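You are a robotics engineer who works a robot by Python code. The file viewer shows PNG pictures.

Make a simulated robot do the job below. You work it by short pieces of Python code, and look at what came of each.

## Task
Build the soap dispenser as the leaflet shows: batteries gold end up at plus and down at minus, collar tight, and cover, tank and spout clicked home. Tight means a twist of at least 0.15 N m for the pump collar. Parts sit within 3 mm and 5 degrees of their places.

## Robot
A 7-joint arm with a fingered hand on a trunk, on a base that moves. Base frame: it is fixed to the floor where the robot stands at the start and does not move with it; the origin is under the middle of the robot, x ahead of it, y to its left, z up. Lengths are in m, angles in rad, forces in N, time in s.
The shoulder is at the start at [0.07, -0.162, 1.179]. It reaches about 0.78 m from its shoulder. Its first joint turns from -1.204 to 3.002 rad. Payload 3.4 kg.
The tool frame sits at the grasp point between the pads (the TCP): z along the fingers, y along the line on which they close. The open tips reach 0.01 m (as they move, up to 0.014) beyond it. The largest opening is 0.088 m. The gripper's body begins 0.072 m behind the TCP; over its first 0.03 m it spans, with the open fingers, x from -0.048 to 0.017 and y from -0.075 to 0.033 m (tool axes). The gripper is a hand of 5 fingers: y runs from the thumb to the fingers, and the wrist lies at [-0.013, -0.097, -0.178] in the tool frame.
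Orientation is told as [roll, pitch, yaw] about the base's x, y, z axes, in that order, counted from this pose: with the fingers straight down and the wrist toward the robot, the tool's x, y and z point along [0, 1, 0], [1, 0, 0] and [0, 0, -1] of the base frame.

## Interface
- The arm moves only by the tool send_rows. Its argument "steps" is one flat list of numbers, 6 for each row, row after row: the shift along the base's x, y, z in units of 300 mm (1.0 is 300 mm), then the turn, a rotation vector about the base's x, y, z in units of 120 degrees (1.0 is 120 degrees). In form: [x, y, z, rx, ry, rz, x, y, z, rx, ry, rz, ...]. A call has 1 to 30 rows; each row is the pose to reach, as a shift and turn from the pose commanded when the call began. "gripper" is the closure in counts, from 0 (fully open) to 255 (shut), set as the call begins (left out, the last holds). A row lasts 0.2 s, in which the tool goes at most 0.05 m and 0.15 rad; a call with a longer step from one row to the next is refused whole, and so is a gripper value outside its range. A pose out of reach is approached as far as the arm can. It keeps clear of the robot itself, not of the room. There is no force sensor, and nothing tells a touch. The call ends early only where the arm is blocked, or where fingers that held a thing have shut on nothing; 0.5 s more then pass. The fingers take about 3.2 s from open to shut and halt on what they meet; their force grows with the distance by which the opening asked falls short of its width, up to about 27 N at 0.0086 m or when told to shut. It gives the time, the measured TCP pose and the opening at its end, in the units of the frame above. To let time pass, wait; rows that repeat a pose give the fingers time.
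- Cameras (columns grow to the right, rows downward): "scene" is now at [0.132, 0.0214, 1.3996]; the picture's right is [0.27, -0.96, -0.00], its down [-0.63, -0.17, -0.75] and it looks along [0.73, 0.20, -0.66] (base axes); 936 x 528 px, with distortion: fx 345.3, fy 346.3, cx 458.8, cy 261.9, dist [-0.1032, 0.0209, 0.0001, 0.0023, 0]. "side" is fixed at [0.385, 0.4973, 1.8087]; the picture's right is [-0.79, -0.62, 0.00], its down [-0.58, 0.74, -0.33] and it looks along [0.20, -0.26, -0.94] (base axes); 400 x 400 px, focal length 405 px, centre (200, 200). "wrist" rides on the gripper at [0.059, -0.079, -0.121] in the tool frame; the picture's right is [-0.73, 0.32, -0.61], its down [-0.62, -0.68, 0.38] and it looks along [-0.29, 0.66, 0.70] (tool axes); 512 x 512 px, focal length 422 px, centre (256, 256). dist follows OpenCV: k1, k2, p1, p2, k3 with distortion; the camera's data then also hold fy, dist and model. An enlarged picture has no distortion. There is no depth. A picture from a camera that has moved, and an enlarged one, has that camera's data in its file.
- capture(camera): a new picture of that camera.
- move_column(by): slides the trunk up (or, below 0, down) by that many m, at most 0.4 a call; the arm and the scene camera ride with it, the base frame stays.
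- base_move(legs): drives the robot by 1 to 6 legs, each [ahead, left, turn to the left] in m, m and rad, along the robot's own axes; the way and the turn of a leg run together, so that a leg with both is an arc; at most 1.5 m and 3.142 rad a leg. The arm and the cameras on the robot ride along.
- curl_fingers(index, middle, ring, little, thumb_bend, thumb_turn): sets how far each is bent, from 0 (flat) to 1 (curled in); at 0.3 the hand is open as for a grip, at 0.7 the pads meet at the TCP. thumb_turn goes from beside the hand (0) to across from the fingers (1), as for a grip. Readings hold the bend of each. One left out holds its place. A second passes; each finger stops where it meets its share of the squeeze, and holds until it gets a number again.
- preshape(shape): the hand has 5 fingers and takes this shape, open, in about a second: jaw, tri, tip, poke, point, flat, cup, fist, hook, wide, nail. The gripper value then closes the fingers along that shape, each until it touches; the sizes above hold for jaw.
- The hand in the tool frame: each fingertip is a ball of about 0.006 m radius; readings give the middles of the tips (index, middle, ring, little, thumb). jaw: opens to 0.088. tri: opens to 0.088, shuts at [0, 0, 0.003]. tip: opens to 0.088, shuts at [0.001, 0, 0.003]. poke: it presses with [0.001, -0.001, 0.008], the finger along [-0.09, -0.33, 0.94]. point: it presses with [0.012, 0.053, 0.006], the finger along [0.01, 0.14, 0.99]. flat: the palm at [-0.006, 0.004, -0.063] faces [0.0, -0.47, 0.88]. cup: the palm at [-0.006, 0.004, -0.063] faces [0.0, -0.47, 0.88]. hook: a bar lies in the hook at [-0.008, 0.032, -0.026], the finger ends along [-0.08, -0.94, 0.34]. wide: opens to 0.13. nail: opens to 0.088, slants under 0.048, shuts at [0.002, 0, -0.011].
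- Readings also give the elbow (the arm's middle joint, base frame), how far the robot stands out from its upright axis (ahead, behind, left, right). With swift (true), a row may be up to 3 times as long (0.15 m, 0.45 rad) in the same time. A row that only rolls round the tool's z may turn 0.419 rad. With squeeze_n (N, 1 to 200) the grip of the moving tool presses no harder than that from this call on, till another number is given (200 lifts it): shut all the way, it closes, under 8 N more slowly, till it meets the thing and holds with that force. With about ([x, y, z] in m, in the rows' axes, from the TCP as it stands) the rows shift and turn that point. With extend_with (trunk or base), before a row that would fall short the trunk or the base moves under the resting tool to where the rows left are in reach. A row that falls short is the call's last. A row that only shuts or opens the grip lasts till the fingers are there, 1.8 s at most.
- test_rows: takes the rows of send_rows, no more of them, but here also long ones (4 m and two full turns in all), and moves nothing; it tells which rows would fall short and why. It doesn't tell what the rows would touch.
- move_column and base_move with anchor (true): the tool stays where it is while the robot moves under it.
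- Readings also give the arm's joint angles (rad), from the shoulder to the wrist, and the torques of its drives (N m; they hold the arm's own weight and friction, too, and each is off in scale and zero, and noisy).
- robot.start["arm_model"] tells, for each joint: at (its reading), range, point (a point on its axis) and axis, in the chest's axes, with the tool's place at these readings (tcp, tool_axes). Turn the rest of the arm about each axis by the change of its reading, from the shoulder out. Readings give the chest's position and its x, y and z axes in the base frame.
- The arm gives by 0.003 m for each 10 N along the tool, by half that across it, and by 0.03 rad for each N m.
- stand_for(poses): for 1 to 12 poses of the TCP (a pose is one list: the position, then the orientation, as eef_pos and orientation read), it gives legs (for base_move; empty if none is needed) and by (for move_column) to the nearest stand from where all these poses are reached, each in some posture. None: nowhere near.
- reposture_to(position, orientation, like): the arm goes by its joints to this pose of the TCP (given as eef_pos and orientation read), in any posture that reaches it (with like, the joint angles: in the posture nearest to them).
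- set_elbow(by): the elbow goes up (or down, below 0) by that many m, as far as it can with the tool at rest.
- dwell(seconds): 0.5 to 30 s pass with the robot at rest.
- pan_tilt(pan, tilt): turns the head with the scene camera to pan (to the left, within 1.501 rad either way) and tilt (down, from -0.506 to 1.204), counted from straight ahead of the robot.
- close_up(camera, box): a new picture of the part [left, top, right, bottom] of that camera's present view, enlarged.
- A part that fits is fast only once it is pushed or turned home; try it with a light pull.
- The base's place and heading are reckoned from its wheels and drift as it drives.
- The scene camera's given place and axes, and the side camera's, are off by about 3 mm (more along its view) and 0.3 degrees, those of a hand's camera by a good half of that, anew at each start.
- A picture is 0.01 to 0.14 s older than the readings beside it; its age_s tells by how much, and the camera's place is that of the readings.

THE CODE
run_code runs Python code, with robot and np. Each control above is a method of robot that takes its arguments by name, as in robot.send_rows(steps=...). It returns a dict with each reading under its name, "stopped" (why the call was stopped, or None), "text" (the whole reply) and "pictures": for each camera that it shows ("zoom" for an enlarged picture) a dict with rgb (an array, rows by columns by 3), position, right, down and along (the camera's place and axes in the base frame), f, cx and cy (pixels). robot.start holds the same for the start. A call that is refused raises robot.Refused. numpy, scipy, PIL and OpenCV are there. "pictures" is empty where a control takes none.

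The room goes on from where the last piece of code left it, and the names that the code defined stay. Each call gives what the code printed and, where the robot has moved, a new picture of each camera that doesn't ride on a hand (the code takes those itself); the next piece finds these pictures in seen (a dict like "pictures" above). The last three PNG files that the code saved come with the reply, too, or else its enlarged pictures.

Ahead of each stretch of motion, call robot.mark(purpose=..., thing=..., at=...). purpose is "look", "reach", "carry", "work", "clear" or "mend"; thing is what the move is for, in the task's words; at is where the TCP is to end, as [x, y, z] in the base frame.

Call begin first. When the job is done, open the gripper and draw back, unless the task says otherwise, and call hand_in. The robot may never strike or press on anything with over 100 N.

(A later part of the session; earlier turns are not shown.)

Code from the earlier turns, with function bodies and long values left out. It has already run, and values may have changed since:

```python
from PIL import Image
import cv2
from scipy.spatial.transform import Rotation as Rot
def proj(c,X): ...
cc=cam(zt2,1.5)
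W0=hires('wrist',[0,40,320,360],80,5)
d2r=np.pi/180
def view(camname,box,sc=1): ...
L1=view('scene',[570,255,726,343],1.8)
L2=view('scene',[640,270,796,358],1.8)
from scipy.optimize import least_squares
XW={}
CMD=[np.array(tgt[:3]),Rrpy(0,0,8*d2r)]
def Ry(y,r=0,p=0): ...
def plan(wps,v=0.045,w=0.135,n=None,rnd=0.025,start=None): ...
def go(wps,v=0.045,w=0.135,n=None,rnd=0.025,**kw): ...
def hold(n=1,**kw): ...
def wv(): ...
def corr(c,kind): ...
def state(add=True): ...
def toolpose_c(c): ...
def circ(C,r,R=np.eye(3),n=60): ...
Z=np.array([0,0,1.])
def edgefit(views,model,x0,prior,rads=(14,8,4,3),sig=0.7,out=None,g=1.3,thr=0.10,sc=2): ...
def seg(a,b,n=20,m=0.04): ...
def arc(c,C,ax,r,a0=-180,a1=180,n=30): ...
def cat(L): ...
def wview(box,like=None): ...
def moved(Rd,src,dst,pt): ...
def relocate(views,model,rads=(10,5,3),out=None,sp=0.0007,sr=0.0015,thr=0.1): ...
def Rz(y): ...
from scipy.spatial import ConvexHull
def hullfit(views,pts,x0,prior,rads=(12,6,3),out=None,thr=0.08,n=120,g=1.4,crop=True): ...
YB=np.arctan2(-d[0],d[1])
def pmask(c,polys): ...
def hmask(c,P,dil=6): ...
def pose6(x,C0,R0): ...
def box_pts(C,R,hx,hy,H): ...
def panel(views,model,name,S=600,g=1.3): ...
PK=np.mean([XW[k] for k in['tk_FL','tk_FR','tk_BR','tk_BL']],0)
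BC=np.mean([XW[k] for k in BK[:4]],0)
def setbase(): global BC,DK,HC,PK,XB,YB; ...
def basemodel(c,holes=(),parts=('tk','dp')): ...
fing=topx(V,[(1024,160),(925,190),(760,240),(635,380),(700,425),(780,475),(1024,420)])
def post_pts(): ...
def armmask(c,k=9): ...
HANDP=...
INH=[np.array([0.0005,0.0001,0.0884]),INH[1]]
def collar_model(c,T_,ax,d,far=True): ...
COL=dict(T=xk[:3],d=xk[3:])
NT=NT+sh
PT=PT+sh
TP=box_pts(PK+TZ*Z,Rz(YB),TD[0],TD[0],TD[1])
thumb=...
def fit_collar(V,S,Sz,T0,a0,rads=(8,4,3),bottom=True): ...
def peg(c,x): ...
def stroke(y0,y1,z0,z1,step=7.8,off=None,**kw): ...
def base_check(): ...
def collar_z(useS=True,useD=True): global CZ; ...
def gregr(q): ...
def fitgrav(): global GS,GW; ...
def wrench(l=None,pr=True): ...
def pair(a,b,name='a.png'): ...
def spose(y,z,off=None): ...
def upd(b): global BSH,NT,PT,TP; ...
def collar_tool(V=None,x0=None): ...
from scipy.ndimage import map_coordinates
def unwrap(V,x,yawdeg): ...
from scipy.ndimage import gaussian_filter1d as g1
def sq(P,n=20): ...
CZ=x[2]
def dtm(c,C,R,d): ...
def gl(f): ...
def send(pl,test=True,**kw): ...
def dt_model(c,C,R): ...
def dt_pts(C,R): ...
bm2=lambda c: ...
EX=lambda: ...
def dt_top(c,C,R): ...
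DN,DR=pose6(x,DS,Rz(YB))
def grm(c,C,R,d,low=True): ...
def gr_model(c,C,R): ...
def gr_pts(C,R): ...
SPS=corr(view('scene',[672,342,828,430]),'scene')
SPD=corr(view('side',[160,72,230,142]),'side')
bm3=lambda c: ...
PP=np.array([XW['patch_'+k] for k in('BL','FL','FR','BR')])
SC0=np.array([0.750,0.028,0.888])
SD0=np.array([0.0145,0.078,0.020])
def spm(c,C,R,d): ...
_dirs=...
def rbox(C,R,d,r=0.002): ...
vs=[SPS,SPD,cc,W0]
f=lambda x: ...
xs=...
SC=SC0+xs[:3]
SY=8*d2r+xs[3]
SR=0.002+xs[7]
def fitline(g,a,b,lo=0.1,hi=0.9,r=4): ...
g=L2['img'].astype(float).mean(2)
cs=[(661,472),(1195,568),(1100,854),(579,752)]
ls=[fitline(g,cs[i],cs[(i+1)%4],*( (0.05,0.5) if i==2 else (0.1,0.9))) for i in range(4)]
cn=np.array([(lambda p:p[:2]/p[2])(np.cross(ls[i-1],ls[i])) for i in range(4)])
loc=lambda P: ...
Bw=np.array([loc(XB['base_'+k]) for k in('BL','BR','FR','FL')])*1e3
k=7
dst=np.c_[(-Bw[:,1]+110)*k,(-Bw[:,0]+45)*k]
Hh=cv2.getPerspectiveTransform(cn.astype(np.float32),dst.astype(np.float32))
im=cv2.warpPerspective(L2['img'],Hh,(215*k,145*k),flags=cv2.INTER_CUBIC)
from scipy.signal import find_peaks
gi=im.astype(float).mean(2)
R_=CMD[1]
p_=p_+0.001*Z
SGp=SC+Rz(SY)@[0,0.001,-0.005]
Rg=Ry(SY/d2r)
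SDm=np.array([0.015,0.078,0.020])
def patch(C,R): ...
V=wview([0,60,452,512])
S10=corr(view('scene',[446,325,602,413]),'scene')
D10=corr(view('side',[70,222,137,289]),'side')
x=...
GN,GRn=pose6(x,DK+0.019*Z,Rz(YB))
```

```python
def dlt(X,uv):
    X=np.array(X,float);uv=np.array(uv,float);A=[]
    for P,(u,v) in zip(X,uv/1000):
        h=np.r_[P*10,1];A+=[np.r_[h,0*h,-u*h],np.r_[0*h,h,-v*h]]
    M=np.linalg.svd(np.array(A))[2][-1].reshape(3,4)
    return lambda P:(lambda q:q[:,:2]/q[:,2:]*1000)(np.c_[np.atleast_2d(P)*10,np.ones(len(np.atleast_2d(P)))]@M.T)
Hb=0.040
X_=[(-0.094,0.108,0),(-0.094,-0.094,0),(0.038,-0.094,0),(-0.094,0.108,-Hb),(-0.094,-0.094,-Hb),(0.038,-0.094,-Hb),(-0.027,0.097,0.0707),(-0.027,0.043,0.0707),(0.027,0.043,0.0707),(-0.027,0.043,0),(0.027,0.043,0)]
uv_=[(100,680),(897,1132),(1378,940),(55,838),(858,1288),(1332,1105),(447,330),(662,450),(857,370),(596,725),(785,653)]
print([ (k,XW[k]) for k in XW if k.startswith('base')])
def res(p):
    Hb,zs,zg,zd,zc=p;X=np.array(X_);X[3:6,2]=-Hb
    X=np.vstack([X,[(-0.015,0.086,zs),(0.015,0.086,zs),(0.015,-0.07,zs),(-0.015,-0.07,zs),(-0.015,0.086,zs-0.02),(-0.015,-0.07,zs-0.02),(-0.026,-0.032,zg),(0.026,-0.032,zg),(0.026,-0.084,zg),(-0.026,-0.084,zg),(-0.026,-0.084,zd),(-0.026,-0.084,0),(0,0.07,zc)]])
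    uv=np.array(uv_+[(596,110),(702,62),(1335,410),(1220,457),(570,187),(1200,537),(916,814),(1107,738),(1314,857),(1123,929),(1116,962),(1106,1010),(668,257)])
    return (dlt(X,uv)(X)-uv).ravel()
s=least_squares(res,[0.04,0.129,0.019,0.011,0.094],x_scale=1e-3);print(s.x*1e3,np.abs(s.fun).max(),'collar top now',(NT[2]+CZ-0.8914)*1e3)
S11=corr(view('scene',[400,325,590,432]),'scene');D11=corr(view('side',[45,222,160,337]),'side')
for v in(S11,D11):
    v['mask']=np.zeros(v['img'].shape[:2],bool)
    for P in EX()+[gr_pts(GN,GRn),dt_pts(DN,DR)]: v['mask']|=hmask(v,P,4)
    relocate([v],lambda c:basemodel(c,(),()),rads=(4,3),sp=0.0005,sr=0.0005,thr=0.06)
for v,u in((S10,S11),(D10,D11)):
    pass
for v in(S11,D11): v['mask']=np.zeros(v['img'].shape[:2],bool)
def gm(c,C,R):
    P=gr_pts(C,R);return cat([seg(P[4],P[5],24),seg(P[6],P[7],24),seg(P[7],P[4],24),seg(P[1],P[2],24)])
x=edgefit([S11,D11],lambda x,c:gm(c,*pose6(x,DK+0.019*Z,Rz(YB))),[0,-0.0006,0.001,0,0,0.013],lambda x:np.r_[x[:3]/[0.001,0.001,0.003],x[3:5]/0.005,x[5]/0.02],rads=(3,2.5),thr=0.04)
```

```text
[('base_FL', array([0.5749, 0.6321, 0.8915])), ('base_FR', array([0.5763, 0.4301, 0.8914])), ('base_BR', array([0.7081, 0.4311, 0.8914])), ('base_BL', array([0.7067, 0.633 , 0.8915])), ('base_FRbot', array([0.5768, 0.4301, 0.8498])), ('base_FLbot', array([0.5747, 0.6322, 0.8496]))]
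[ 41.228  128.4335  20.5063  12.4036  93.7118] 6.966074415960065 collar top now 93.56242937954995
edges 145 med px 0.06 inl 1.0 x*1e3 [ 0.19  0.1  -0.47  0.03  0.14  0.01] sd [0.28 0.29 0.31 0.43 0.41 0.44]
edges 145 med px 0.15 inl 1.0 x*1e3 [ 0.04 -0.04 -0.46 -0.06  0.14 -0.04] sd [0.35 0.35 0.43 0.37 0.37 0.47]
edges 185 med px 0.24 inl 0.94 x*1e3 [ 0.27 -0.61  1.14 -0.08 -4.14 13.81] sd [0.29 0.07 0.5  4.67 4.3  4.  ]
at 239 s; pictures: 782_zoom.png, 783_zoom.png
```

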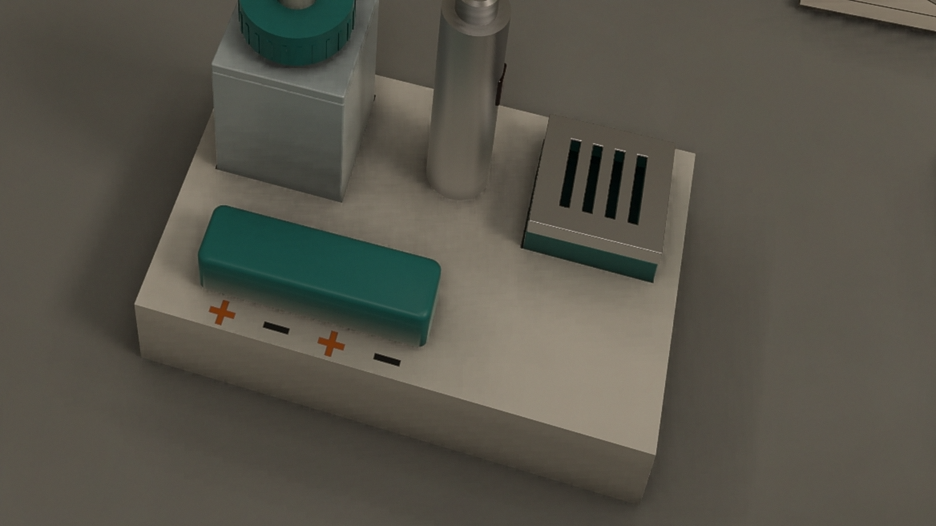

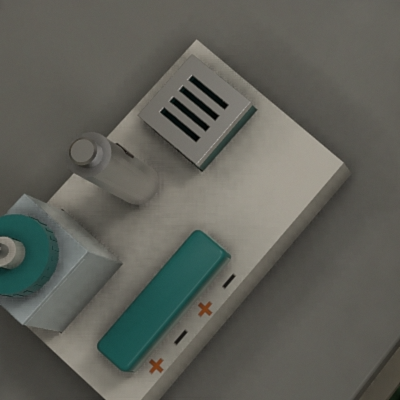

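```python
V['mask']=pmask(V,[thumb,fing]);pt,Rt=toolpose_c(V)
f=lambda x:rbox(SC+x[:3],Rz(SY+x[3]),SDm,0.0018)
xs=hullfit([V],f,np.zeros(4),lambda x:np.r_[x[:3]/0.001,x[3]/0.005],rads=(6,4,3),n=300,thr=0.06)
Rg=Ry(SY/d2r+0.1)
pg=CMD[0]+(SGp+xs[:3]+Rg@[0,0.0005,0]-pt);print(pg,SGp)
assert np.linalg.norm(pg-SGp)<0.004
go([(pg,Rg)],n=4,gripper=110)
hold(6,gripper=255,squeeze_n=25)
p,R=state();wrench()
V=wview([0,0,512,512]);V['mask']=pmask(V,[thumb,fing]);pt,Rt=toolpose_c(V)
S=corr(view('scene',[672,335,828,423]),'scene');Sd=corr(view('side',[160,72,230,142]),'side')
panel([V,S,Sd],lambda c:cat([spm(c,SC,Rz(SY),SDm),patch(SC,Rz(SY))]),'a.png',S=560,g=1.5)
```

```text
edges 215 med px 0.25 inl 0.96 x*1e3 [-0.03  0.45  1.49 -2.07] sd [0.09 0.08 0.17 1.  ]
edges 213 med px 0.3 inl 0.98 x*1e3 [-0.03  0.46  1.57 -1.74] sd [0.09 0.08 0.17 1.02]
edges 212 med px 0.18 inl 0.99 x*1e3 [-0.03  0.47  1.56 -1.72] sd [0.09 0.08 0.17 1.01]
[0.7497 0.029  0.8835] [0.7507 0.0271 0.8835]
t 240.3 pos [0.7499, 0.0292, 0.8836] rpy(deg) [0.06 0.29 8.48] w 0.0496 stop None
   q [1.162, 0.867, -1.628, 0.651, 2.135, -0.572, -0.674] tau [10.11, 5.05, 3.11, -0.57, 0.14, 0.44, 0.1] chest [0.1576, 0.4624, 1.2581]
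{"joints allow a turn about the tool's z of": [0.0, 0.0]}
t 242.9 pos [0.7498, 0.0289, 0.8837] rpy(deg) [0.06 0.29 8.37] w 0.0204 stop None
   q [1.162, 0.869, -1.63, 0.653, 2.135, -0.571, -0.674] tau [10.55, 4.5, 3.35, -0.98, 0.19, 0.35, 0.03] chest [0.1576, 0.4623, 1.2581]
{"joints allow a turn about the tool's z of": [0.0, 0.0]}
tool [0.7495 0.0283 0.8832] err mm [-0.25 -0.73 -0.32] rot err mrad [-0.4  3.6  1.7]
tips [[0.0059, 0.0168, 0.003], [-0.0084, 0.0171, 0.0035], [-0.0203, -0.0063, -0.0542], [-0.03, -0.005, -0.0577], [-0.0001, -0.0189, 0.0023]] [0.6, 0.6, 1.0, 1.0, 0.58, 1.0]
t 242.9 F [-0.5 -0.3  0.9] Mz 0.040 +- 0.079
at 243 s; pictures: scene, side, a.png
```

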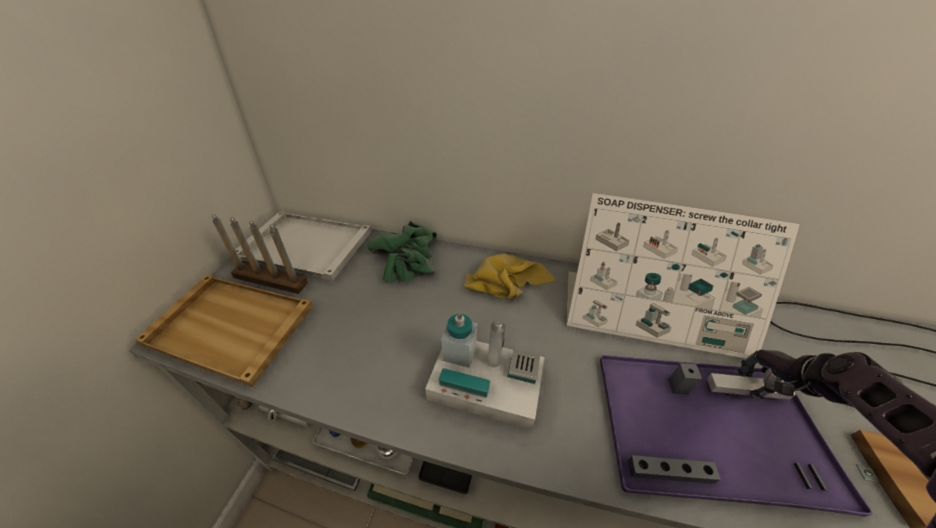

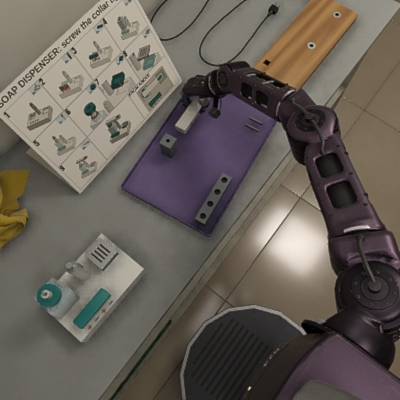

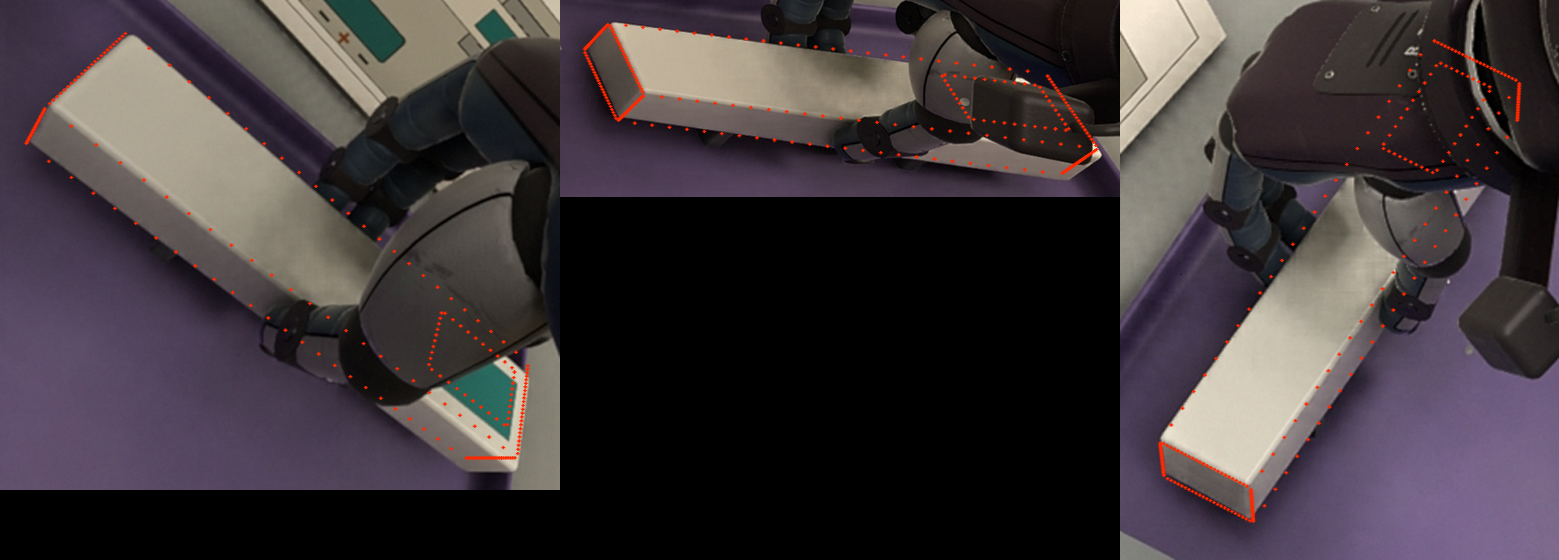

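```python
print(thumb,fing)
Image.fromarray(np.clip(cv2.resize(V['img'],None,fx=2,fy=2,interpolation=cv2.INTER_CUBIC)*1.6,0,255).astype(np.uint8)).save('b.png')
for v in(S,Sd): v['mask']=hmask(v,pt+HANDP@Rt.T,3)|hmask(v,box_pts(SC+Rz(SY)@[0,-0.04,-0.025],Rz(SY),0.025,0.055,0.03),4)
f=lambda x:rbox(*pose6(x,SC,Rz(SY)),SDm,0.0018)
xs=hullfit([V,S,Sd],f,[-0.002,0,0,0,0,-0.035],lambda x:np.r_[x[:3]/[0.003,0.003,0.001],x[3:5]/0.01,x[5]/0.05],rads=(8,5,3),n=300,thr=0.06,out='a.png')
Co,Ro=pose6(xs,SC,Rz(SY));INH[0]=Rt.T@(Co-pt);INH[1]=Rt.T@Ro;print(INH[0],Rot.from_matrix(Ry(0)@INH[1]).as_rotvec()/d2r)
```

```text
[[185.4042 422.6178]
 [188.9194 399.1835]
 [197.7072 387.4664]
 [224.0708 384.5371]
 [262.1515 382.1936]
 [270.9394 364.0321]
 [291.4444 324.4867]
 [359.9896 264.4363]
 [359.9896 434.3349]
 [303.1615 459.2339]
 [247.5051 454.8399]] [[399.978  162.4885]
 [361.3078 174.2068]
 [296.8576 193.7371]
 [248.0316 248.4222]
 [273.4211 265.9996]
 [304.6697 285.5299]
 [399.978  264.0465]]
edges 441 med px 0.45 inl 0.73 x*1e3 [ -1.93  -0.28   1.04  -6.08   9.81 -36.26] sd [0.11 0.06 0.11 1.95 7.2  1.11]
edges 439 med px 0.41 inl 0.78 x*1e3 [ -1.97  -0.27   1.16  -8.66   7.34 -37.46] sd [0.1  0.06 0.1  1.66 7.05 1.04]
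edges 437 med px 0.41 inl 0.79 x*1e3 [ -1.95  -0.26   1.17  -8.81   6.83 -37.35] sd [0.1  0.06 0.1  1.67 7.08 1.06]
[-0.0023 -0.001  -0.0065] [-0.4461  0.2538 -2.3411]
at 243 s; pictures: b.png, a.png
```

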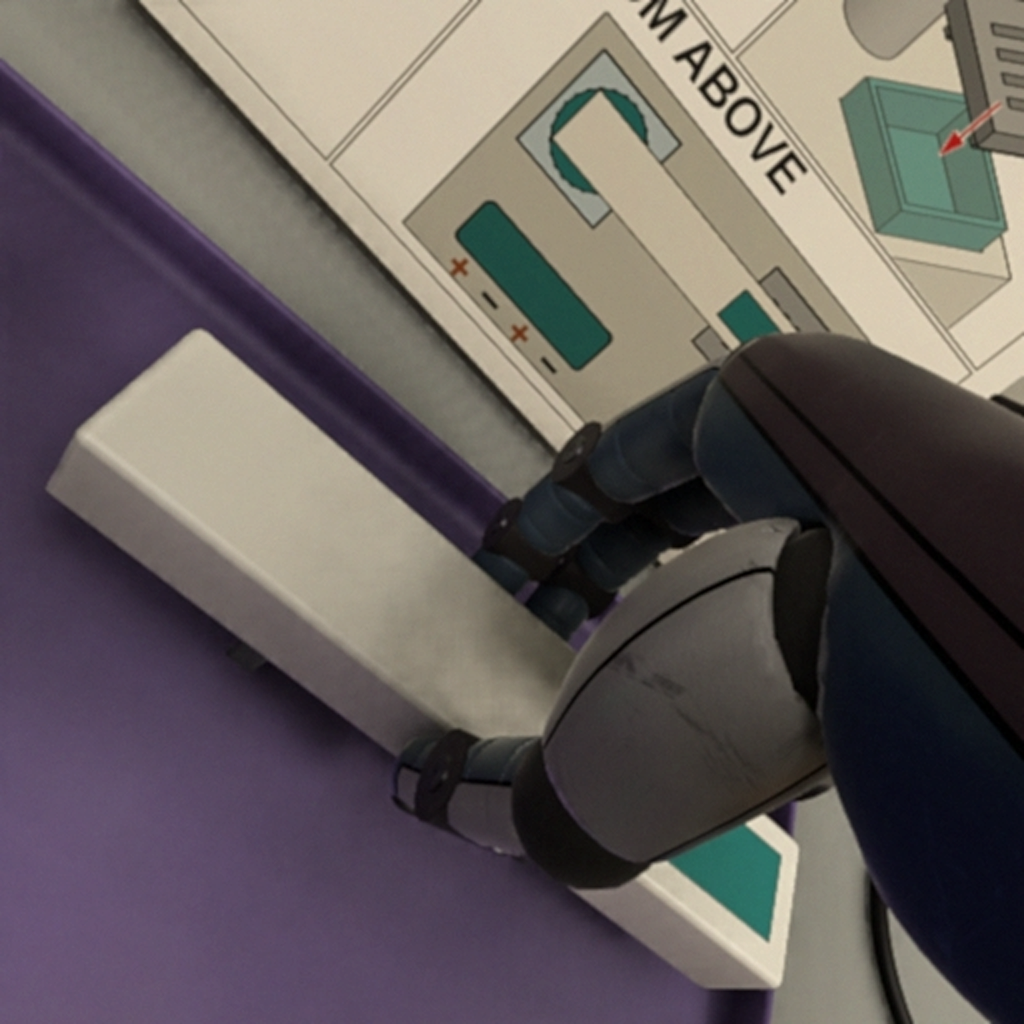

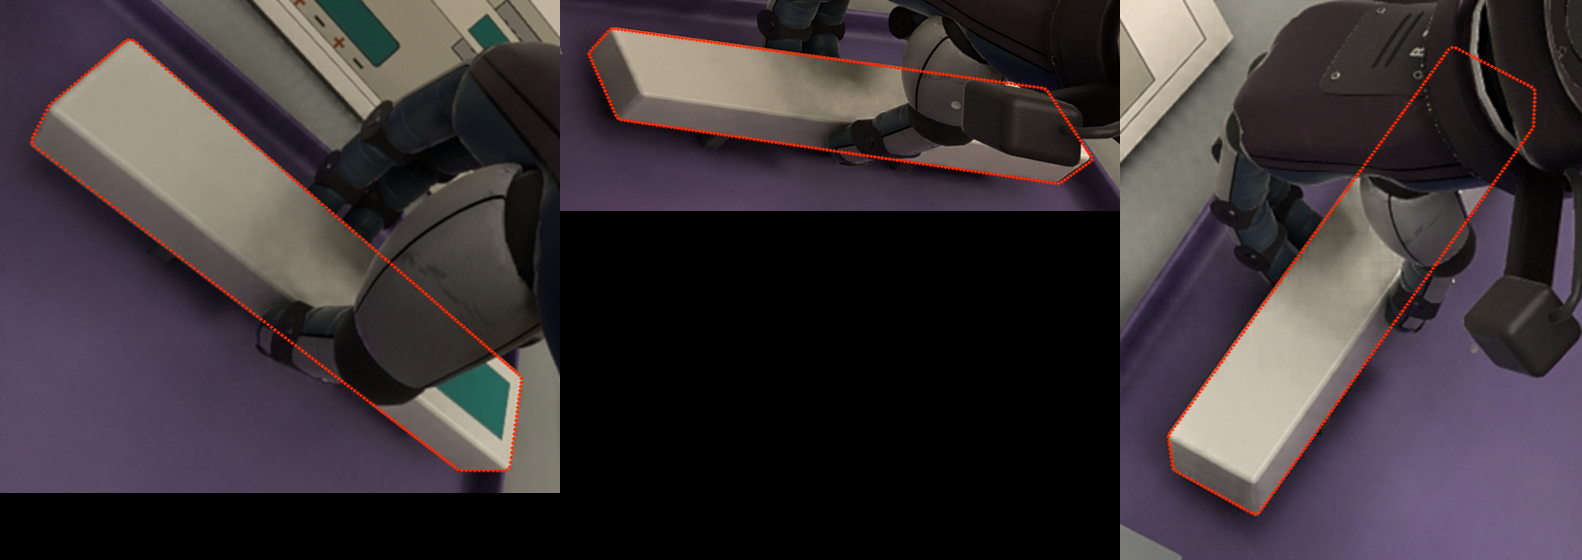

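```python
def fixed2(extra_mask=None,sb=[392,290,612,414],db=[25,225,152,352]):
    S=corr(view('scene',sb),'scene');D=corr(view('side',db),'side')
    for v in(S,D):
        v['mo']=armmask(v,6);v['mask']=v['mo'].copy()
        for P in EX()+[gr_pts(GN,GRn),dt_pts(DN,DR),np.vstack([circ(NT+h*Z,0.024,n=16) for h in(-0.01,0.008)]+[circ(PT,0.008,n=8)])]+(extra_mask or []): v['mask']|=hmask(v,P,4)
    return S,D
S12,D12=fixed2()
def mb(x,c):
    P,Tn=basemodel(c,(),());return (P-BC)@Rz(x[2]).T+BC+[x[0],x[1],0],Tn
bs=edgefit([S12],mb,np.zeros(3),lambda x:x/[0.01,0.01,0.1],rads=(4,3));bd=edgefit([D12],mb,np.zeros(3),lambda x:x/[0.01,0.01,0.1],rads=(4,3))
S13=corr(view('scene',[400,290,556,378]),'scene');D13=corr(view('side',[25,245,92,312]),'side')
S13['P']=S13['P']-np.r_[bs[:2],0];D13['P']=D13['P']-np.r_[bd[:2],0]
def pegs(c,A,B):
    return cat([arc(c,A,Z,0.0062,n=24),arc(c,A-0.0112*Z,Z,0.0128,-100,100,20),arc(c,B,Z,0.0032,n=16),arc(c,B-0.009*Z,Z,0.0081,-120,120,20)])
x=edgefit([S13,D13],lambda x,c:pegs(c,XB['post']+x[:3],PT+x[3:]),np.zeros(6),lambda x:x/[0.001,0.001,0.0004,0.001,0.001,0.0004],rads=(4,3),thr=0.04)
print(loc(XB['post']+x[:3])*1e3,loc(PT+x[3:])*1e3)
panel([S13,D13],lambda c:pegs(c,XB['post']+x[:3],PT+x[3:]),'a.png',S=760,g=1.4)
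```

```text
edges 138 med px 0.16 inl 1.0 x*1e3 [ 0.09 -0.1  -0.16] sd [0.09 0.07 1.43]
edges 149 med px 0.16 inl 1.0 x*1e3 [ 0.19  0.14 -0.07] sd [0.13 0.11 1.99]
edges 143 med px 0.62 inl 0.69 x*1e3 [-0.53 -0.15  0.31 -0.12 -0.22  0.26] sd [0.2  0.1  0.31 0.22 0.11 0.32]
[-0.5258 -0.1552  0.3054] [-0.5028 69.7818 -2.9674]
at 243 s; pictures: a.png
```

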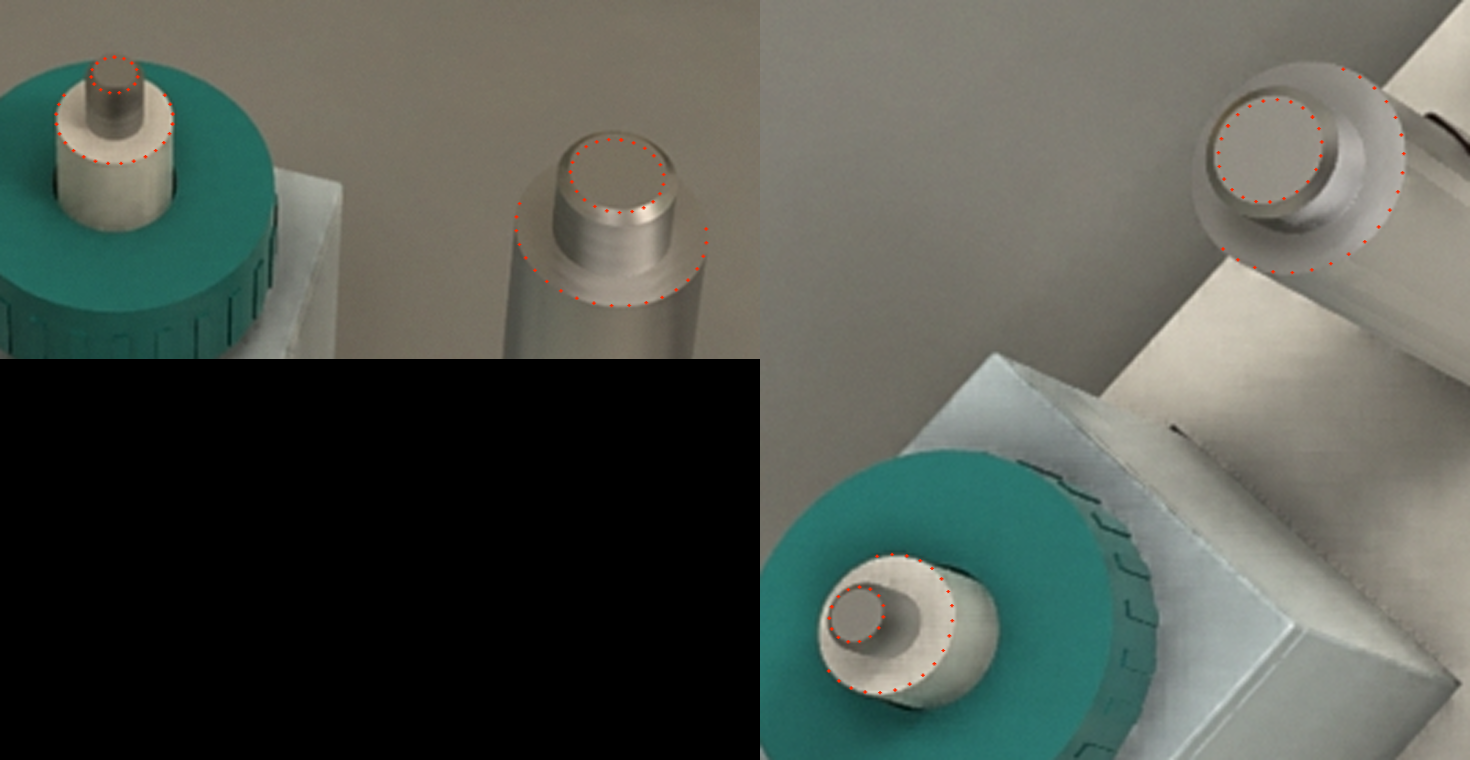

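```python
PA=XB['post']+Rz(YB)@[-0.0004,-0.0001,0.0002];PB_=XB['post']+Rz(YB)@[-0.00042,0.06985,-0.003]
ST=XB['post']+Rz(YB)@[-0.00038,0.0079,0];ST[2]=1.0199
robot.mark(purpose='carry',thing='spout',at=[float(v) for v in ST-0.0065*Z])
Rp=Ry(YB/d2r+2.34);ph=ST+0.019*Z-Rp@INH[0];print(ph)
path=plan([(CMD[0]+np.array([-0.003,0,0.125]),Ry(7.5)),(ph+np.array([0.01,-0.15,0.04]),Rp),(ph+np.array([0,0,0.035]),Rp),(ph,Rp)],rnd=0.03,v=0.042)
print(np.array([p for p,_ in path]))
send(path)
state();wrench()
V=wview([0,0,512,512]);pt,Rt=toolpose_c(V);Co,Ro=pt+Rt@INH[0],Rt@INH[1]
S=corr(view('scene',[410,280,566,368]),'scene');Sd=corr(view('side',[25,225,115,315]),'side')
panel([V,S,Sd],lambda c:cat([spm(c,Co,Ro,SDm),patch(Co,Ro),pegs(c,PA,PB_),sq(TP[4:])]),'a.png',S=560,g=1.5)
Image.fromarray(np.clip(cv2.resize(V['img'],None,fx=2,fy=2,interpolation=cv2.INTER_CUBIC)*1.6,0,255).astype(np.uint8)).save('b.png')
```

```text
[0.6733 0.5391 1.0324]
[[0.7494 0.029  0.8969]
 [0.7487 0.029  0.927 ]
 [0.7477 0.029  0.9689]
 [0.7441 0.045  1.0045]
 [0.7371 0.0837 1.0182]
 [0.7299 0.1243 1.0254]
 [0.7228 0.1648 1.0326]
 [0.7156 0.2054 1.0398]
 [0.7085 0.246  1.047 ]
 [0.7013 0.2866 1.0543]
 [0.6942 0.3272 1.0615]
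 [0.6874 0.368  1.0679]
 [0.6821 0.4093 1.0715]
 [0.6792 0.451  1.0704]
 [0.6764 0.4927 1.0687]
 [0.6739 0.5294 1.0615]
 [0.6733 0.5391 1.0422]
 [0.6733 0.5391 1.0324]]
t 247.0 pos [0.6716, 0.5392, 1.0325] rpy(deg) [-0.17  0.06  1.15] w 0.0203 stop None
   q [1.773, 0.15, -1.983, 1.735, 1.023, -1.21, 1.765] tau [11.78, 1.86, 5.04, -0.91, -0.52, -0.05, 0.06] chest [0.1585, 0.467, 1.2588]
{"joints allow a turn about the tool's z of": [1.222, -0.873]}
tool [0.6714 0.5395 1.0316] err mm [-1.85  0.38 -0.84] rot err mrad [-1.2  0.9 -1.3]
tips [[0.0059, 0.0168, 0.003], [-0.0084, 0.0171, 0.0035], [-0.0205, -0.0041, -0.0546], [-0.0306, -0.0045, -0.0589], [-0.0001, -0.0189, 0.0023]] [0.6, 0.6, 1.0, 1.0, 0.58, 1.0]
t 247.0 F [-0.1 -0.2  0.3] Mz 0.039 +- 0.065
at 247 s; pictures: scene, side, a.png, b.png
```

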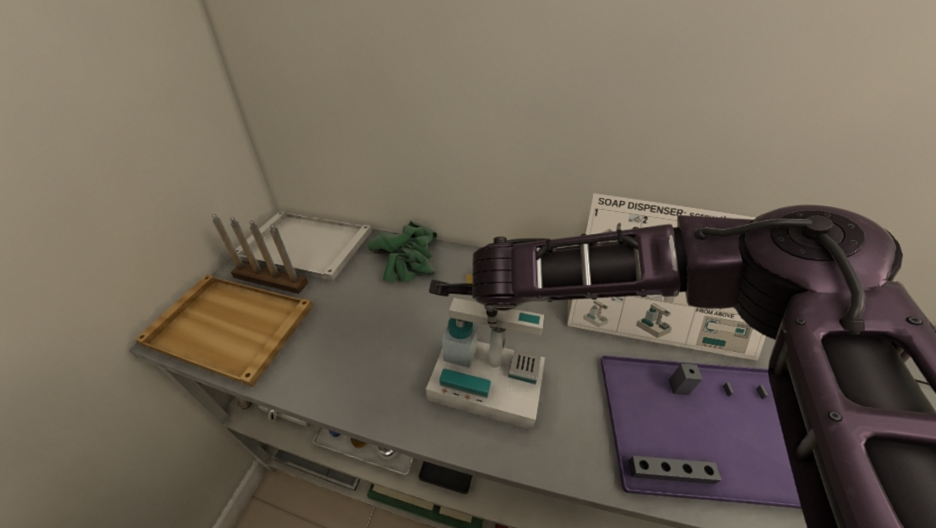

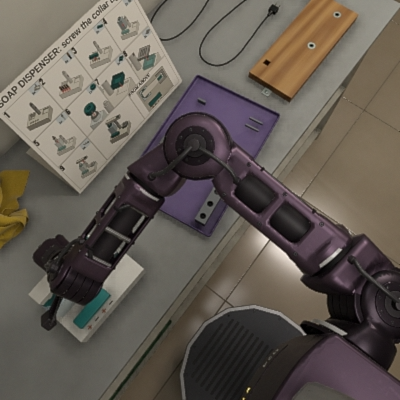

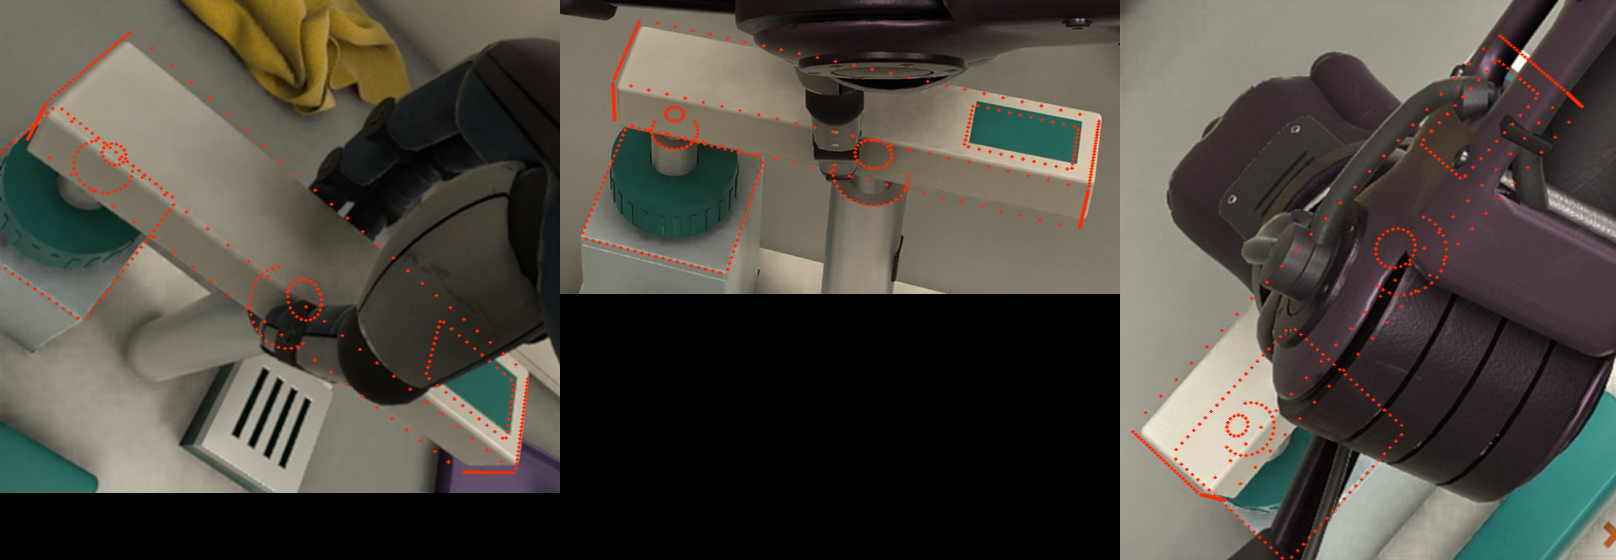

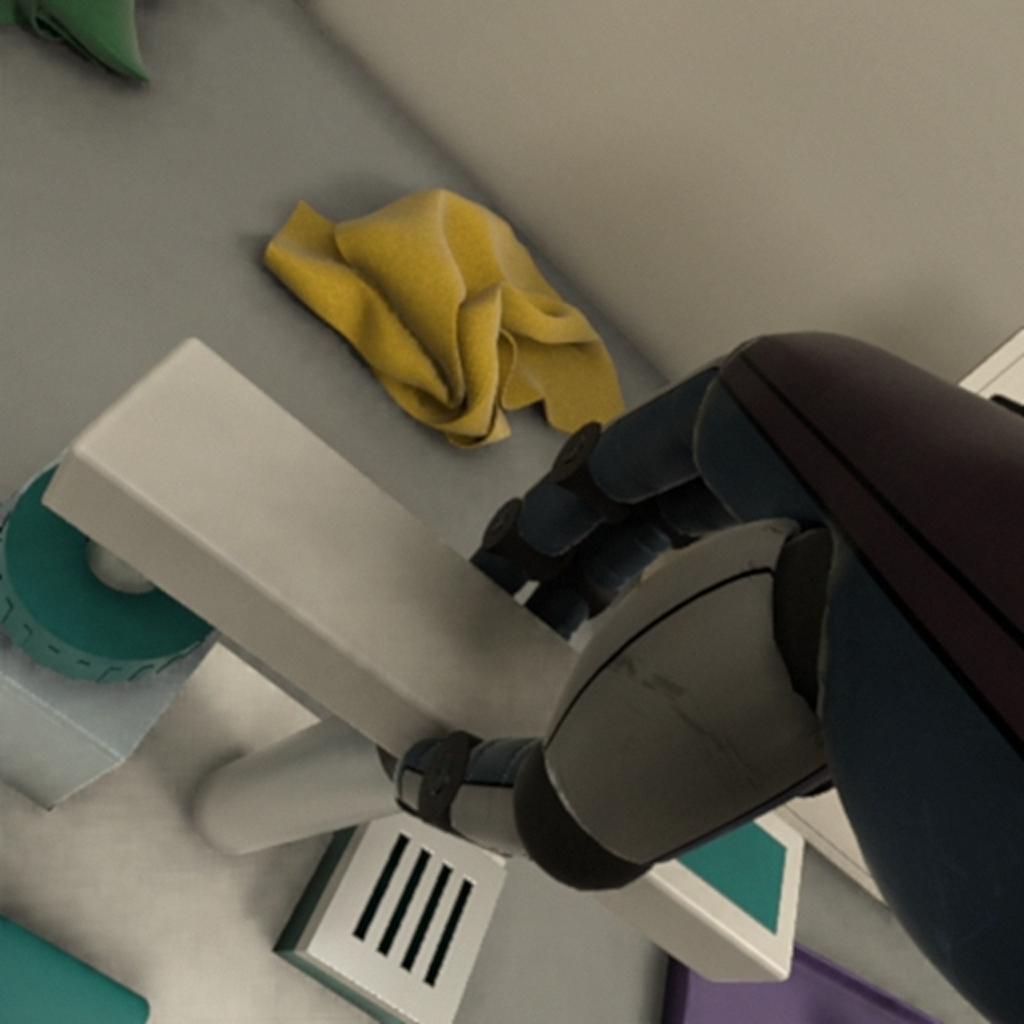

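```python
thumb2=np.array([(190,380),(222,358),(268,360),(282,318),(330,272),(512,250),(512,420),(402,404),(325,438),(300,453),(265,443),(245,436),(192,412)],float)
GN2=DK+np.array([0.0002,-0.0006,0.0202]);GR2=Rz(YB+0.0138)
CT=NT+np.array([-0.0001,-0.0001,0.0075])
def fixm(c):
    k=c['kind_']
    E=[collar_model(c,CT,Z,COL['d']),seg(TP[5],TP[6],20),seg(TP[6],TP[7],20)]
    if k=='wrist': E+=[gr_model(c,GN2,GR2),seg(XB['dp_FL'],XB['dp_BL'],14),seg(XB['tk_FR'],XB['tk_FL'],14)]
    if k=='scene': E+=[arc(c,PA-0.0112*Z,Z,0.0128,-100,100,20)]
    if k=='side': E=[basemodel(c,(),())]
    return cat(E)
def meas_spout(rads=(10,6,3),pr=(0.002,0.02),name='a.png'):
    global pt,Rt,Co,Ro,VW
    V=wview([0,112,400,512]);V2=wview([312,372,452,512]);S=corr(view('scene',[410,280,566,368]),'scene');D=corr(view('side',[22,225,147,350]),'side')
    for v,k in((V,'wrist'),(V2,'wrist'),(S,'scene'),(D,'side')): v['kind_']=k
    p_,R_=toolpose_c(V);C0,R0=p_+R_@INH[0],R_@INH[1];SP=rbox(C0,R0,SDm)
    V['mo']=pmask(V,[thumb2]);V2['mo']=pmask(V2,[thumb2])
    th=p_+np.array([[sx*0.011,y,z] for sx in(1,-1) for y,z in((-0.013,0.012),(-0.028,0.012),(-0.045,-0.04),(-0.02,-0.04))])@R_.T
    fi=p_+np.array([[sx*0.018,y,z] for sx in(1,-1) for y,z in((0.013,-0.003),(0.04,-0.05),(-0.02,-0.05))])@R_.T
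    S['mo']=armmask(S,8)|hmask(S,th,3)|hmask(S,fi,2)
    D['mo']=armmask(D,5)|hmask(D,box_pts(C0+R0@[0,-0.025,-0.03],R0,0.03,0.065,0.035),2)
    for v in(V,S,D): v['mask']=v['mo']|hmask(v,SP,9)
    V['mask']|=hmask(V,post_pts(),3)
    for P in EX(): D['mask']|=hmask(D,P,4)
    relocate([V],fixm,rads=(5,3),sp=0.0008,sr=0.0015,thr=0.05);V2['P']=V['P'];V2['R']=V['R']
    relocate([S],fixm,rads=(4,3),sp=0.0004,sr=0.0004,thr=0.05);relocate([D],fixm,rads=(3,),sp=0.0001,sr=0.0001,thr=0.05)
    pt,Rt=toolpose_c(V);print('tool',pt,'err',np.round((pt-CMD[0])*1e3,2))
    C0,R0=pt+Rt@INH[0],Rt@INH[1];VW=[V,V2,S,D]
    for v in VW: v['mask']=v['mo']
    x=np.zeros(6)
    for rad in rads:
        topo={}
        for c in VW:
            P=rbox(*pose6(x,C0,R0),SDm,0.0018);uv=proj(c,P);h=ConvexHull(uv).vertices;h=np.r_[h,h[0]];s=np.r_[0,np.cumsum(np.linalg.norm(np.diff(uv[h],axis=0),axis=1))]
            si=np.linspace(0,s[-1],220,endpoint=False)+1e-6;j=np.searchsorted(s,si)-1;topo[id(c)]=(h[j],h[j+1],((si-s[j])/(s[j+1]-s[j]))[:,None])
        def m(x,c):
            C,R=pose6(x,C0,R0);P=rbox(C,R,SDm,0.0018);a,b,t=topo[id(c)];d=P[b]-P[a];return cat([(P[a]+t*d,d/np.linalg.norm(d,axis=1)[:,None]),patch(C,R)])
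        x=edgefit(VW if rad<8 else [V,S,D],m,x,lambda x:np.r_[x[:3]/pr[0],x[3:]/pr[1]],rads=(rad,),thr=0.03)
    Co,Ro=pose6(x,C0,R0);INH[0]=Rt.T@(Co-pt);INH[1]=Rt.T@Ro
    hA=Co+Ro@[0,-0.008,-0.02];hB=Co+Ro@[0,0.062,-0.02]
    print('in tool',INH[0],np.round(Rot.from_matrix(Ry(0)@INH[1]).as_rotvec()/d2r,2),'\nrot deg',np.round(Rot.from_matrix(Ro@Rz(YB).T).as_rotvec()/d2r,2),'offset',np.round((Co-ST)*1e3,2),'post hole',np.round((hA-PA)*1e3,2),'pump hole',np.round((hB-PB_)*1e3,2))
    panel([V,S],lambda c:cat([m(x,c),fixm(c)]),name,S=780,g=1.5);panel([V2,D],lambda c:m(x,c),'b.png',S=600,g=1.5)
meas_spout(rads=(12,8,5,3))
```

```text
edges 237 med px 0.33 inl 0.97 x*1e3 [-0.45 -0.49  0.47 -0.47 -0.94  1.08] sd [0.27 0.26 0.34 1.19 1.23 0.95]
edges 120 med px 0.23 inl 0.93 x*1e3 [-0.11  0.01 -0.02 -0.04  0.07  0.04] sd [0.29 0.23 0.34 0.36 0.34 0.37]
edges 97 med px 0.14 inl 1.0 x*1e3 [-0.   -0.05 -0.01 -0.05  0.01 -0.01] sd [0.09 0.09 0.1  0.09 0.09 0.1 ]
tool [0.6711 0.539  1.0322] err [-2.13 -0.08 -0.27]
edges 415 med px 0.56 inl 0.71 x*1e3 [-0.15 -0.67  0.33 -2.7  11.14 28.37] sd [0.1  0.05 0.11 1.85 6.18 1.32]
edges 416 med px 0.49 inl 0.84 x*1e3 [-0.23 -0.65  0.4  -4.74  2.24 28.5 ] sd [0.1  0.05 0.11 1.84 5.76 1.32]
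edges 486 med px 0.48 inl 0.83 x*1e3 [-0.25 -0.65  0.38 -3.32  1.87 29.01] sd [0.08 0.05 0.1  1.62 2.85 1.14]
edges 475 med px 0.47 inl 0.85 x*1e3 [-0.24 -0.64  0.36 -3.56  0.86 29.  ] sd [0.08 0.05 0.1  1.66 2.9  1.17]
in tool [-0.0029 -0.0013 -0.0068] [-0.65  0.29 -0.68] 
rot deg [-0.75  0.29  1.65] offset [-2.37 -0.72 19.1 ] post hole [-2.22 -0.98  7.87] pump hole [-4.21 -0.93 10.15]
at 247 s; pictures: a.png, b.png
```

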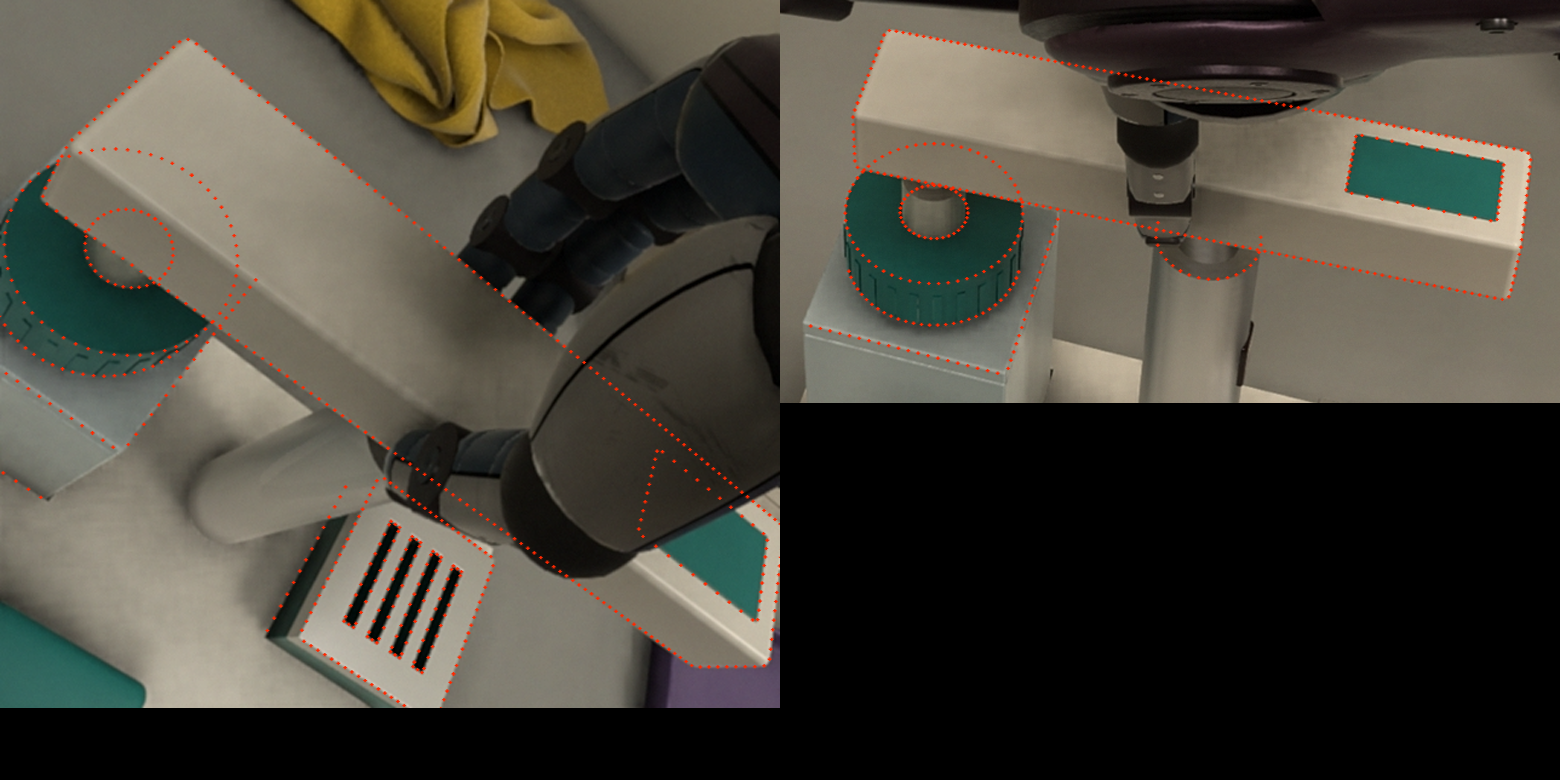

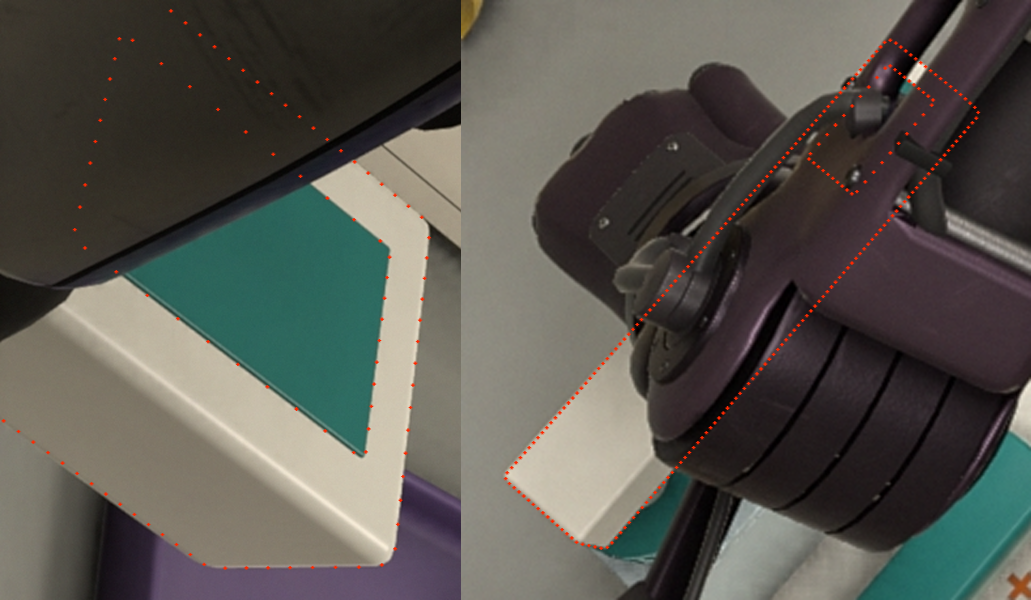

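```python
Rd=Rz(YB)@Ro.T
tg=moved(Rd,Co,ST+0.0128*Z+[-0.0002,0,0],pt);print(tg[0]-CMD[0])
go([tg],n=4)
state();wrench()
meas_spout(rads=(8,5,3))
```

```text
[ 0.0023  0.0008 -0.0063]
t 248.1 pos [0.6754, 0.5402, 1.0259] rpy(deg) [ 0.69 -0.11 -0.17] w 0.0203 stop None
   q [1.752, 0.143, -1.984, 1.714, 1.005, -1.208, 1.787] tau [11.57, 0.74, 4.84, -1.21, -0.49, -0.01, 0.03] chest [0.1585, 0.4669, 1.2588]
{"joints allow a turn about the tool's z of": [1.222, -0.873]}
tool [0.6763 0.5408 1.0259] err mm [ 0.73  0.89 -0.31] rot err mrad [-1.1  1.7  2.2]
tips [[0.0059, 0.0168, 0.003], [-0.0084, 0.0171, 0.0035], [-0.0205, -0.0041, -0.0546], [-0.0306, -0.0045, -0.0589], [-0.0001, -0.0189, 0.0023]] [0.6, 0.6, 1.0, 1.0, 0.58, 1.0]
t 248.1 F [ 0.9  0.9 -0.9] Mz -0.013 +- 0.065
edges 215 med px 0.37 inl 1.0 x*1e3 [-1.46 -0.2   0.78 -1.04 -0.33  1.84] sd [0.27 0.25 0.35 1.18 1.25 0.99]
edges 114 med px 0.24 inl 0.93 x*1e3 [-0.21  0.06 -0.07 -0.02  0.13  0.08] sd [0.29 0.23 0.34 0.36 0.34 0.37]
edges 101 med px 0.15 inl 0.99 x*1e3 [-0.01 -0.05 -0.02 -0.05  0.01 -0.01] sd [0.09 0.09 0.1  0.09 0.09 0.1 ]
tool [0.675  0.5406 1.0267] err [-0.59  0.7   0.55]
edges 418 med px 0.5 inl 0.84 x*1e3 [-0.02 -0.02 -0.04 -1.21  2.51 -0.37] sd [0.1  0.05 0.11 1.84 5.88 1.28]
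edges 483 med px 0.48 inl 0.82 x*1e3 [ 0.02 -0.01 -0.12 -1.33  2.21 -0.39] sd [0.07 0.05 0.1  1.64 2.86 1.11]
edges 463 med px 0.44 inl 0.9 x*1e3 [ 0.02 -0.01 -0.1  -1.14  0.96 -0.2 ] sd [0.08 0.05 0.1  1.66 2.9  1.13]
in tool [-0.003  -0.0012 -0.0067] [-0.72  0.35 -0.69] 
rot deg [-0.09  0.14  0.24] offset [ 1.39  0.77 13.52] post hole [1.39 0.74 2.2 ] pump hole [1.12 0.8  5.28]
at 248 s; pictures: scene, side, a.png, b.png
```

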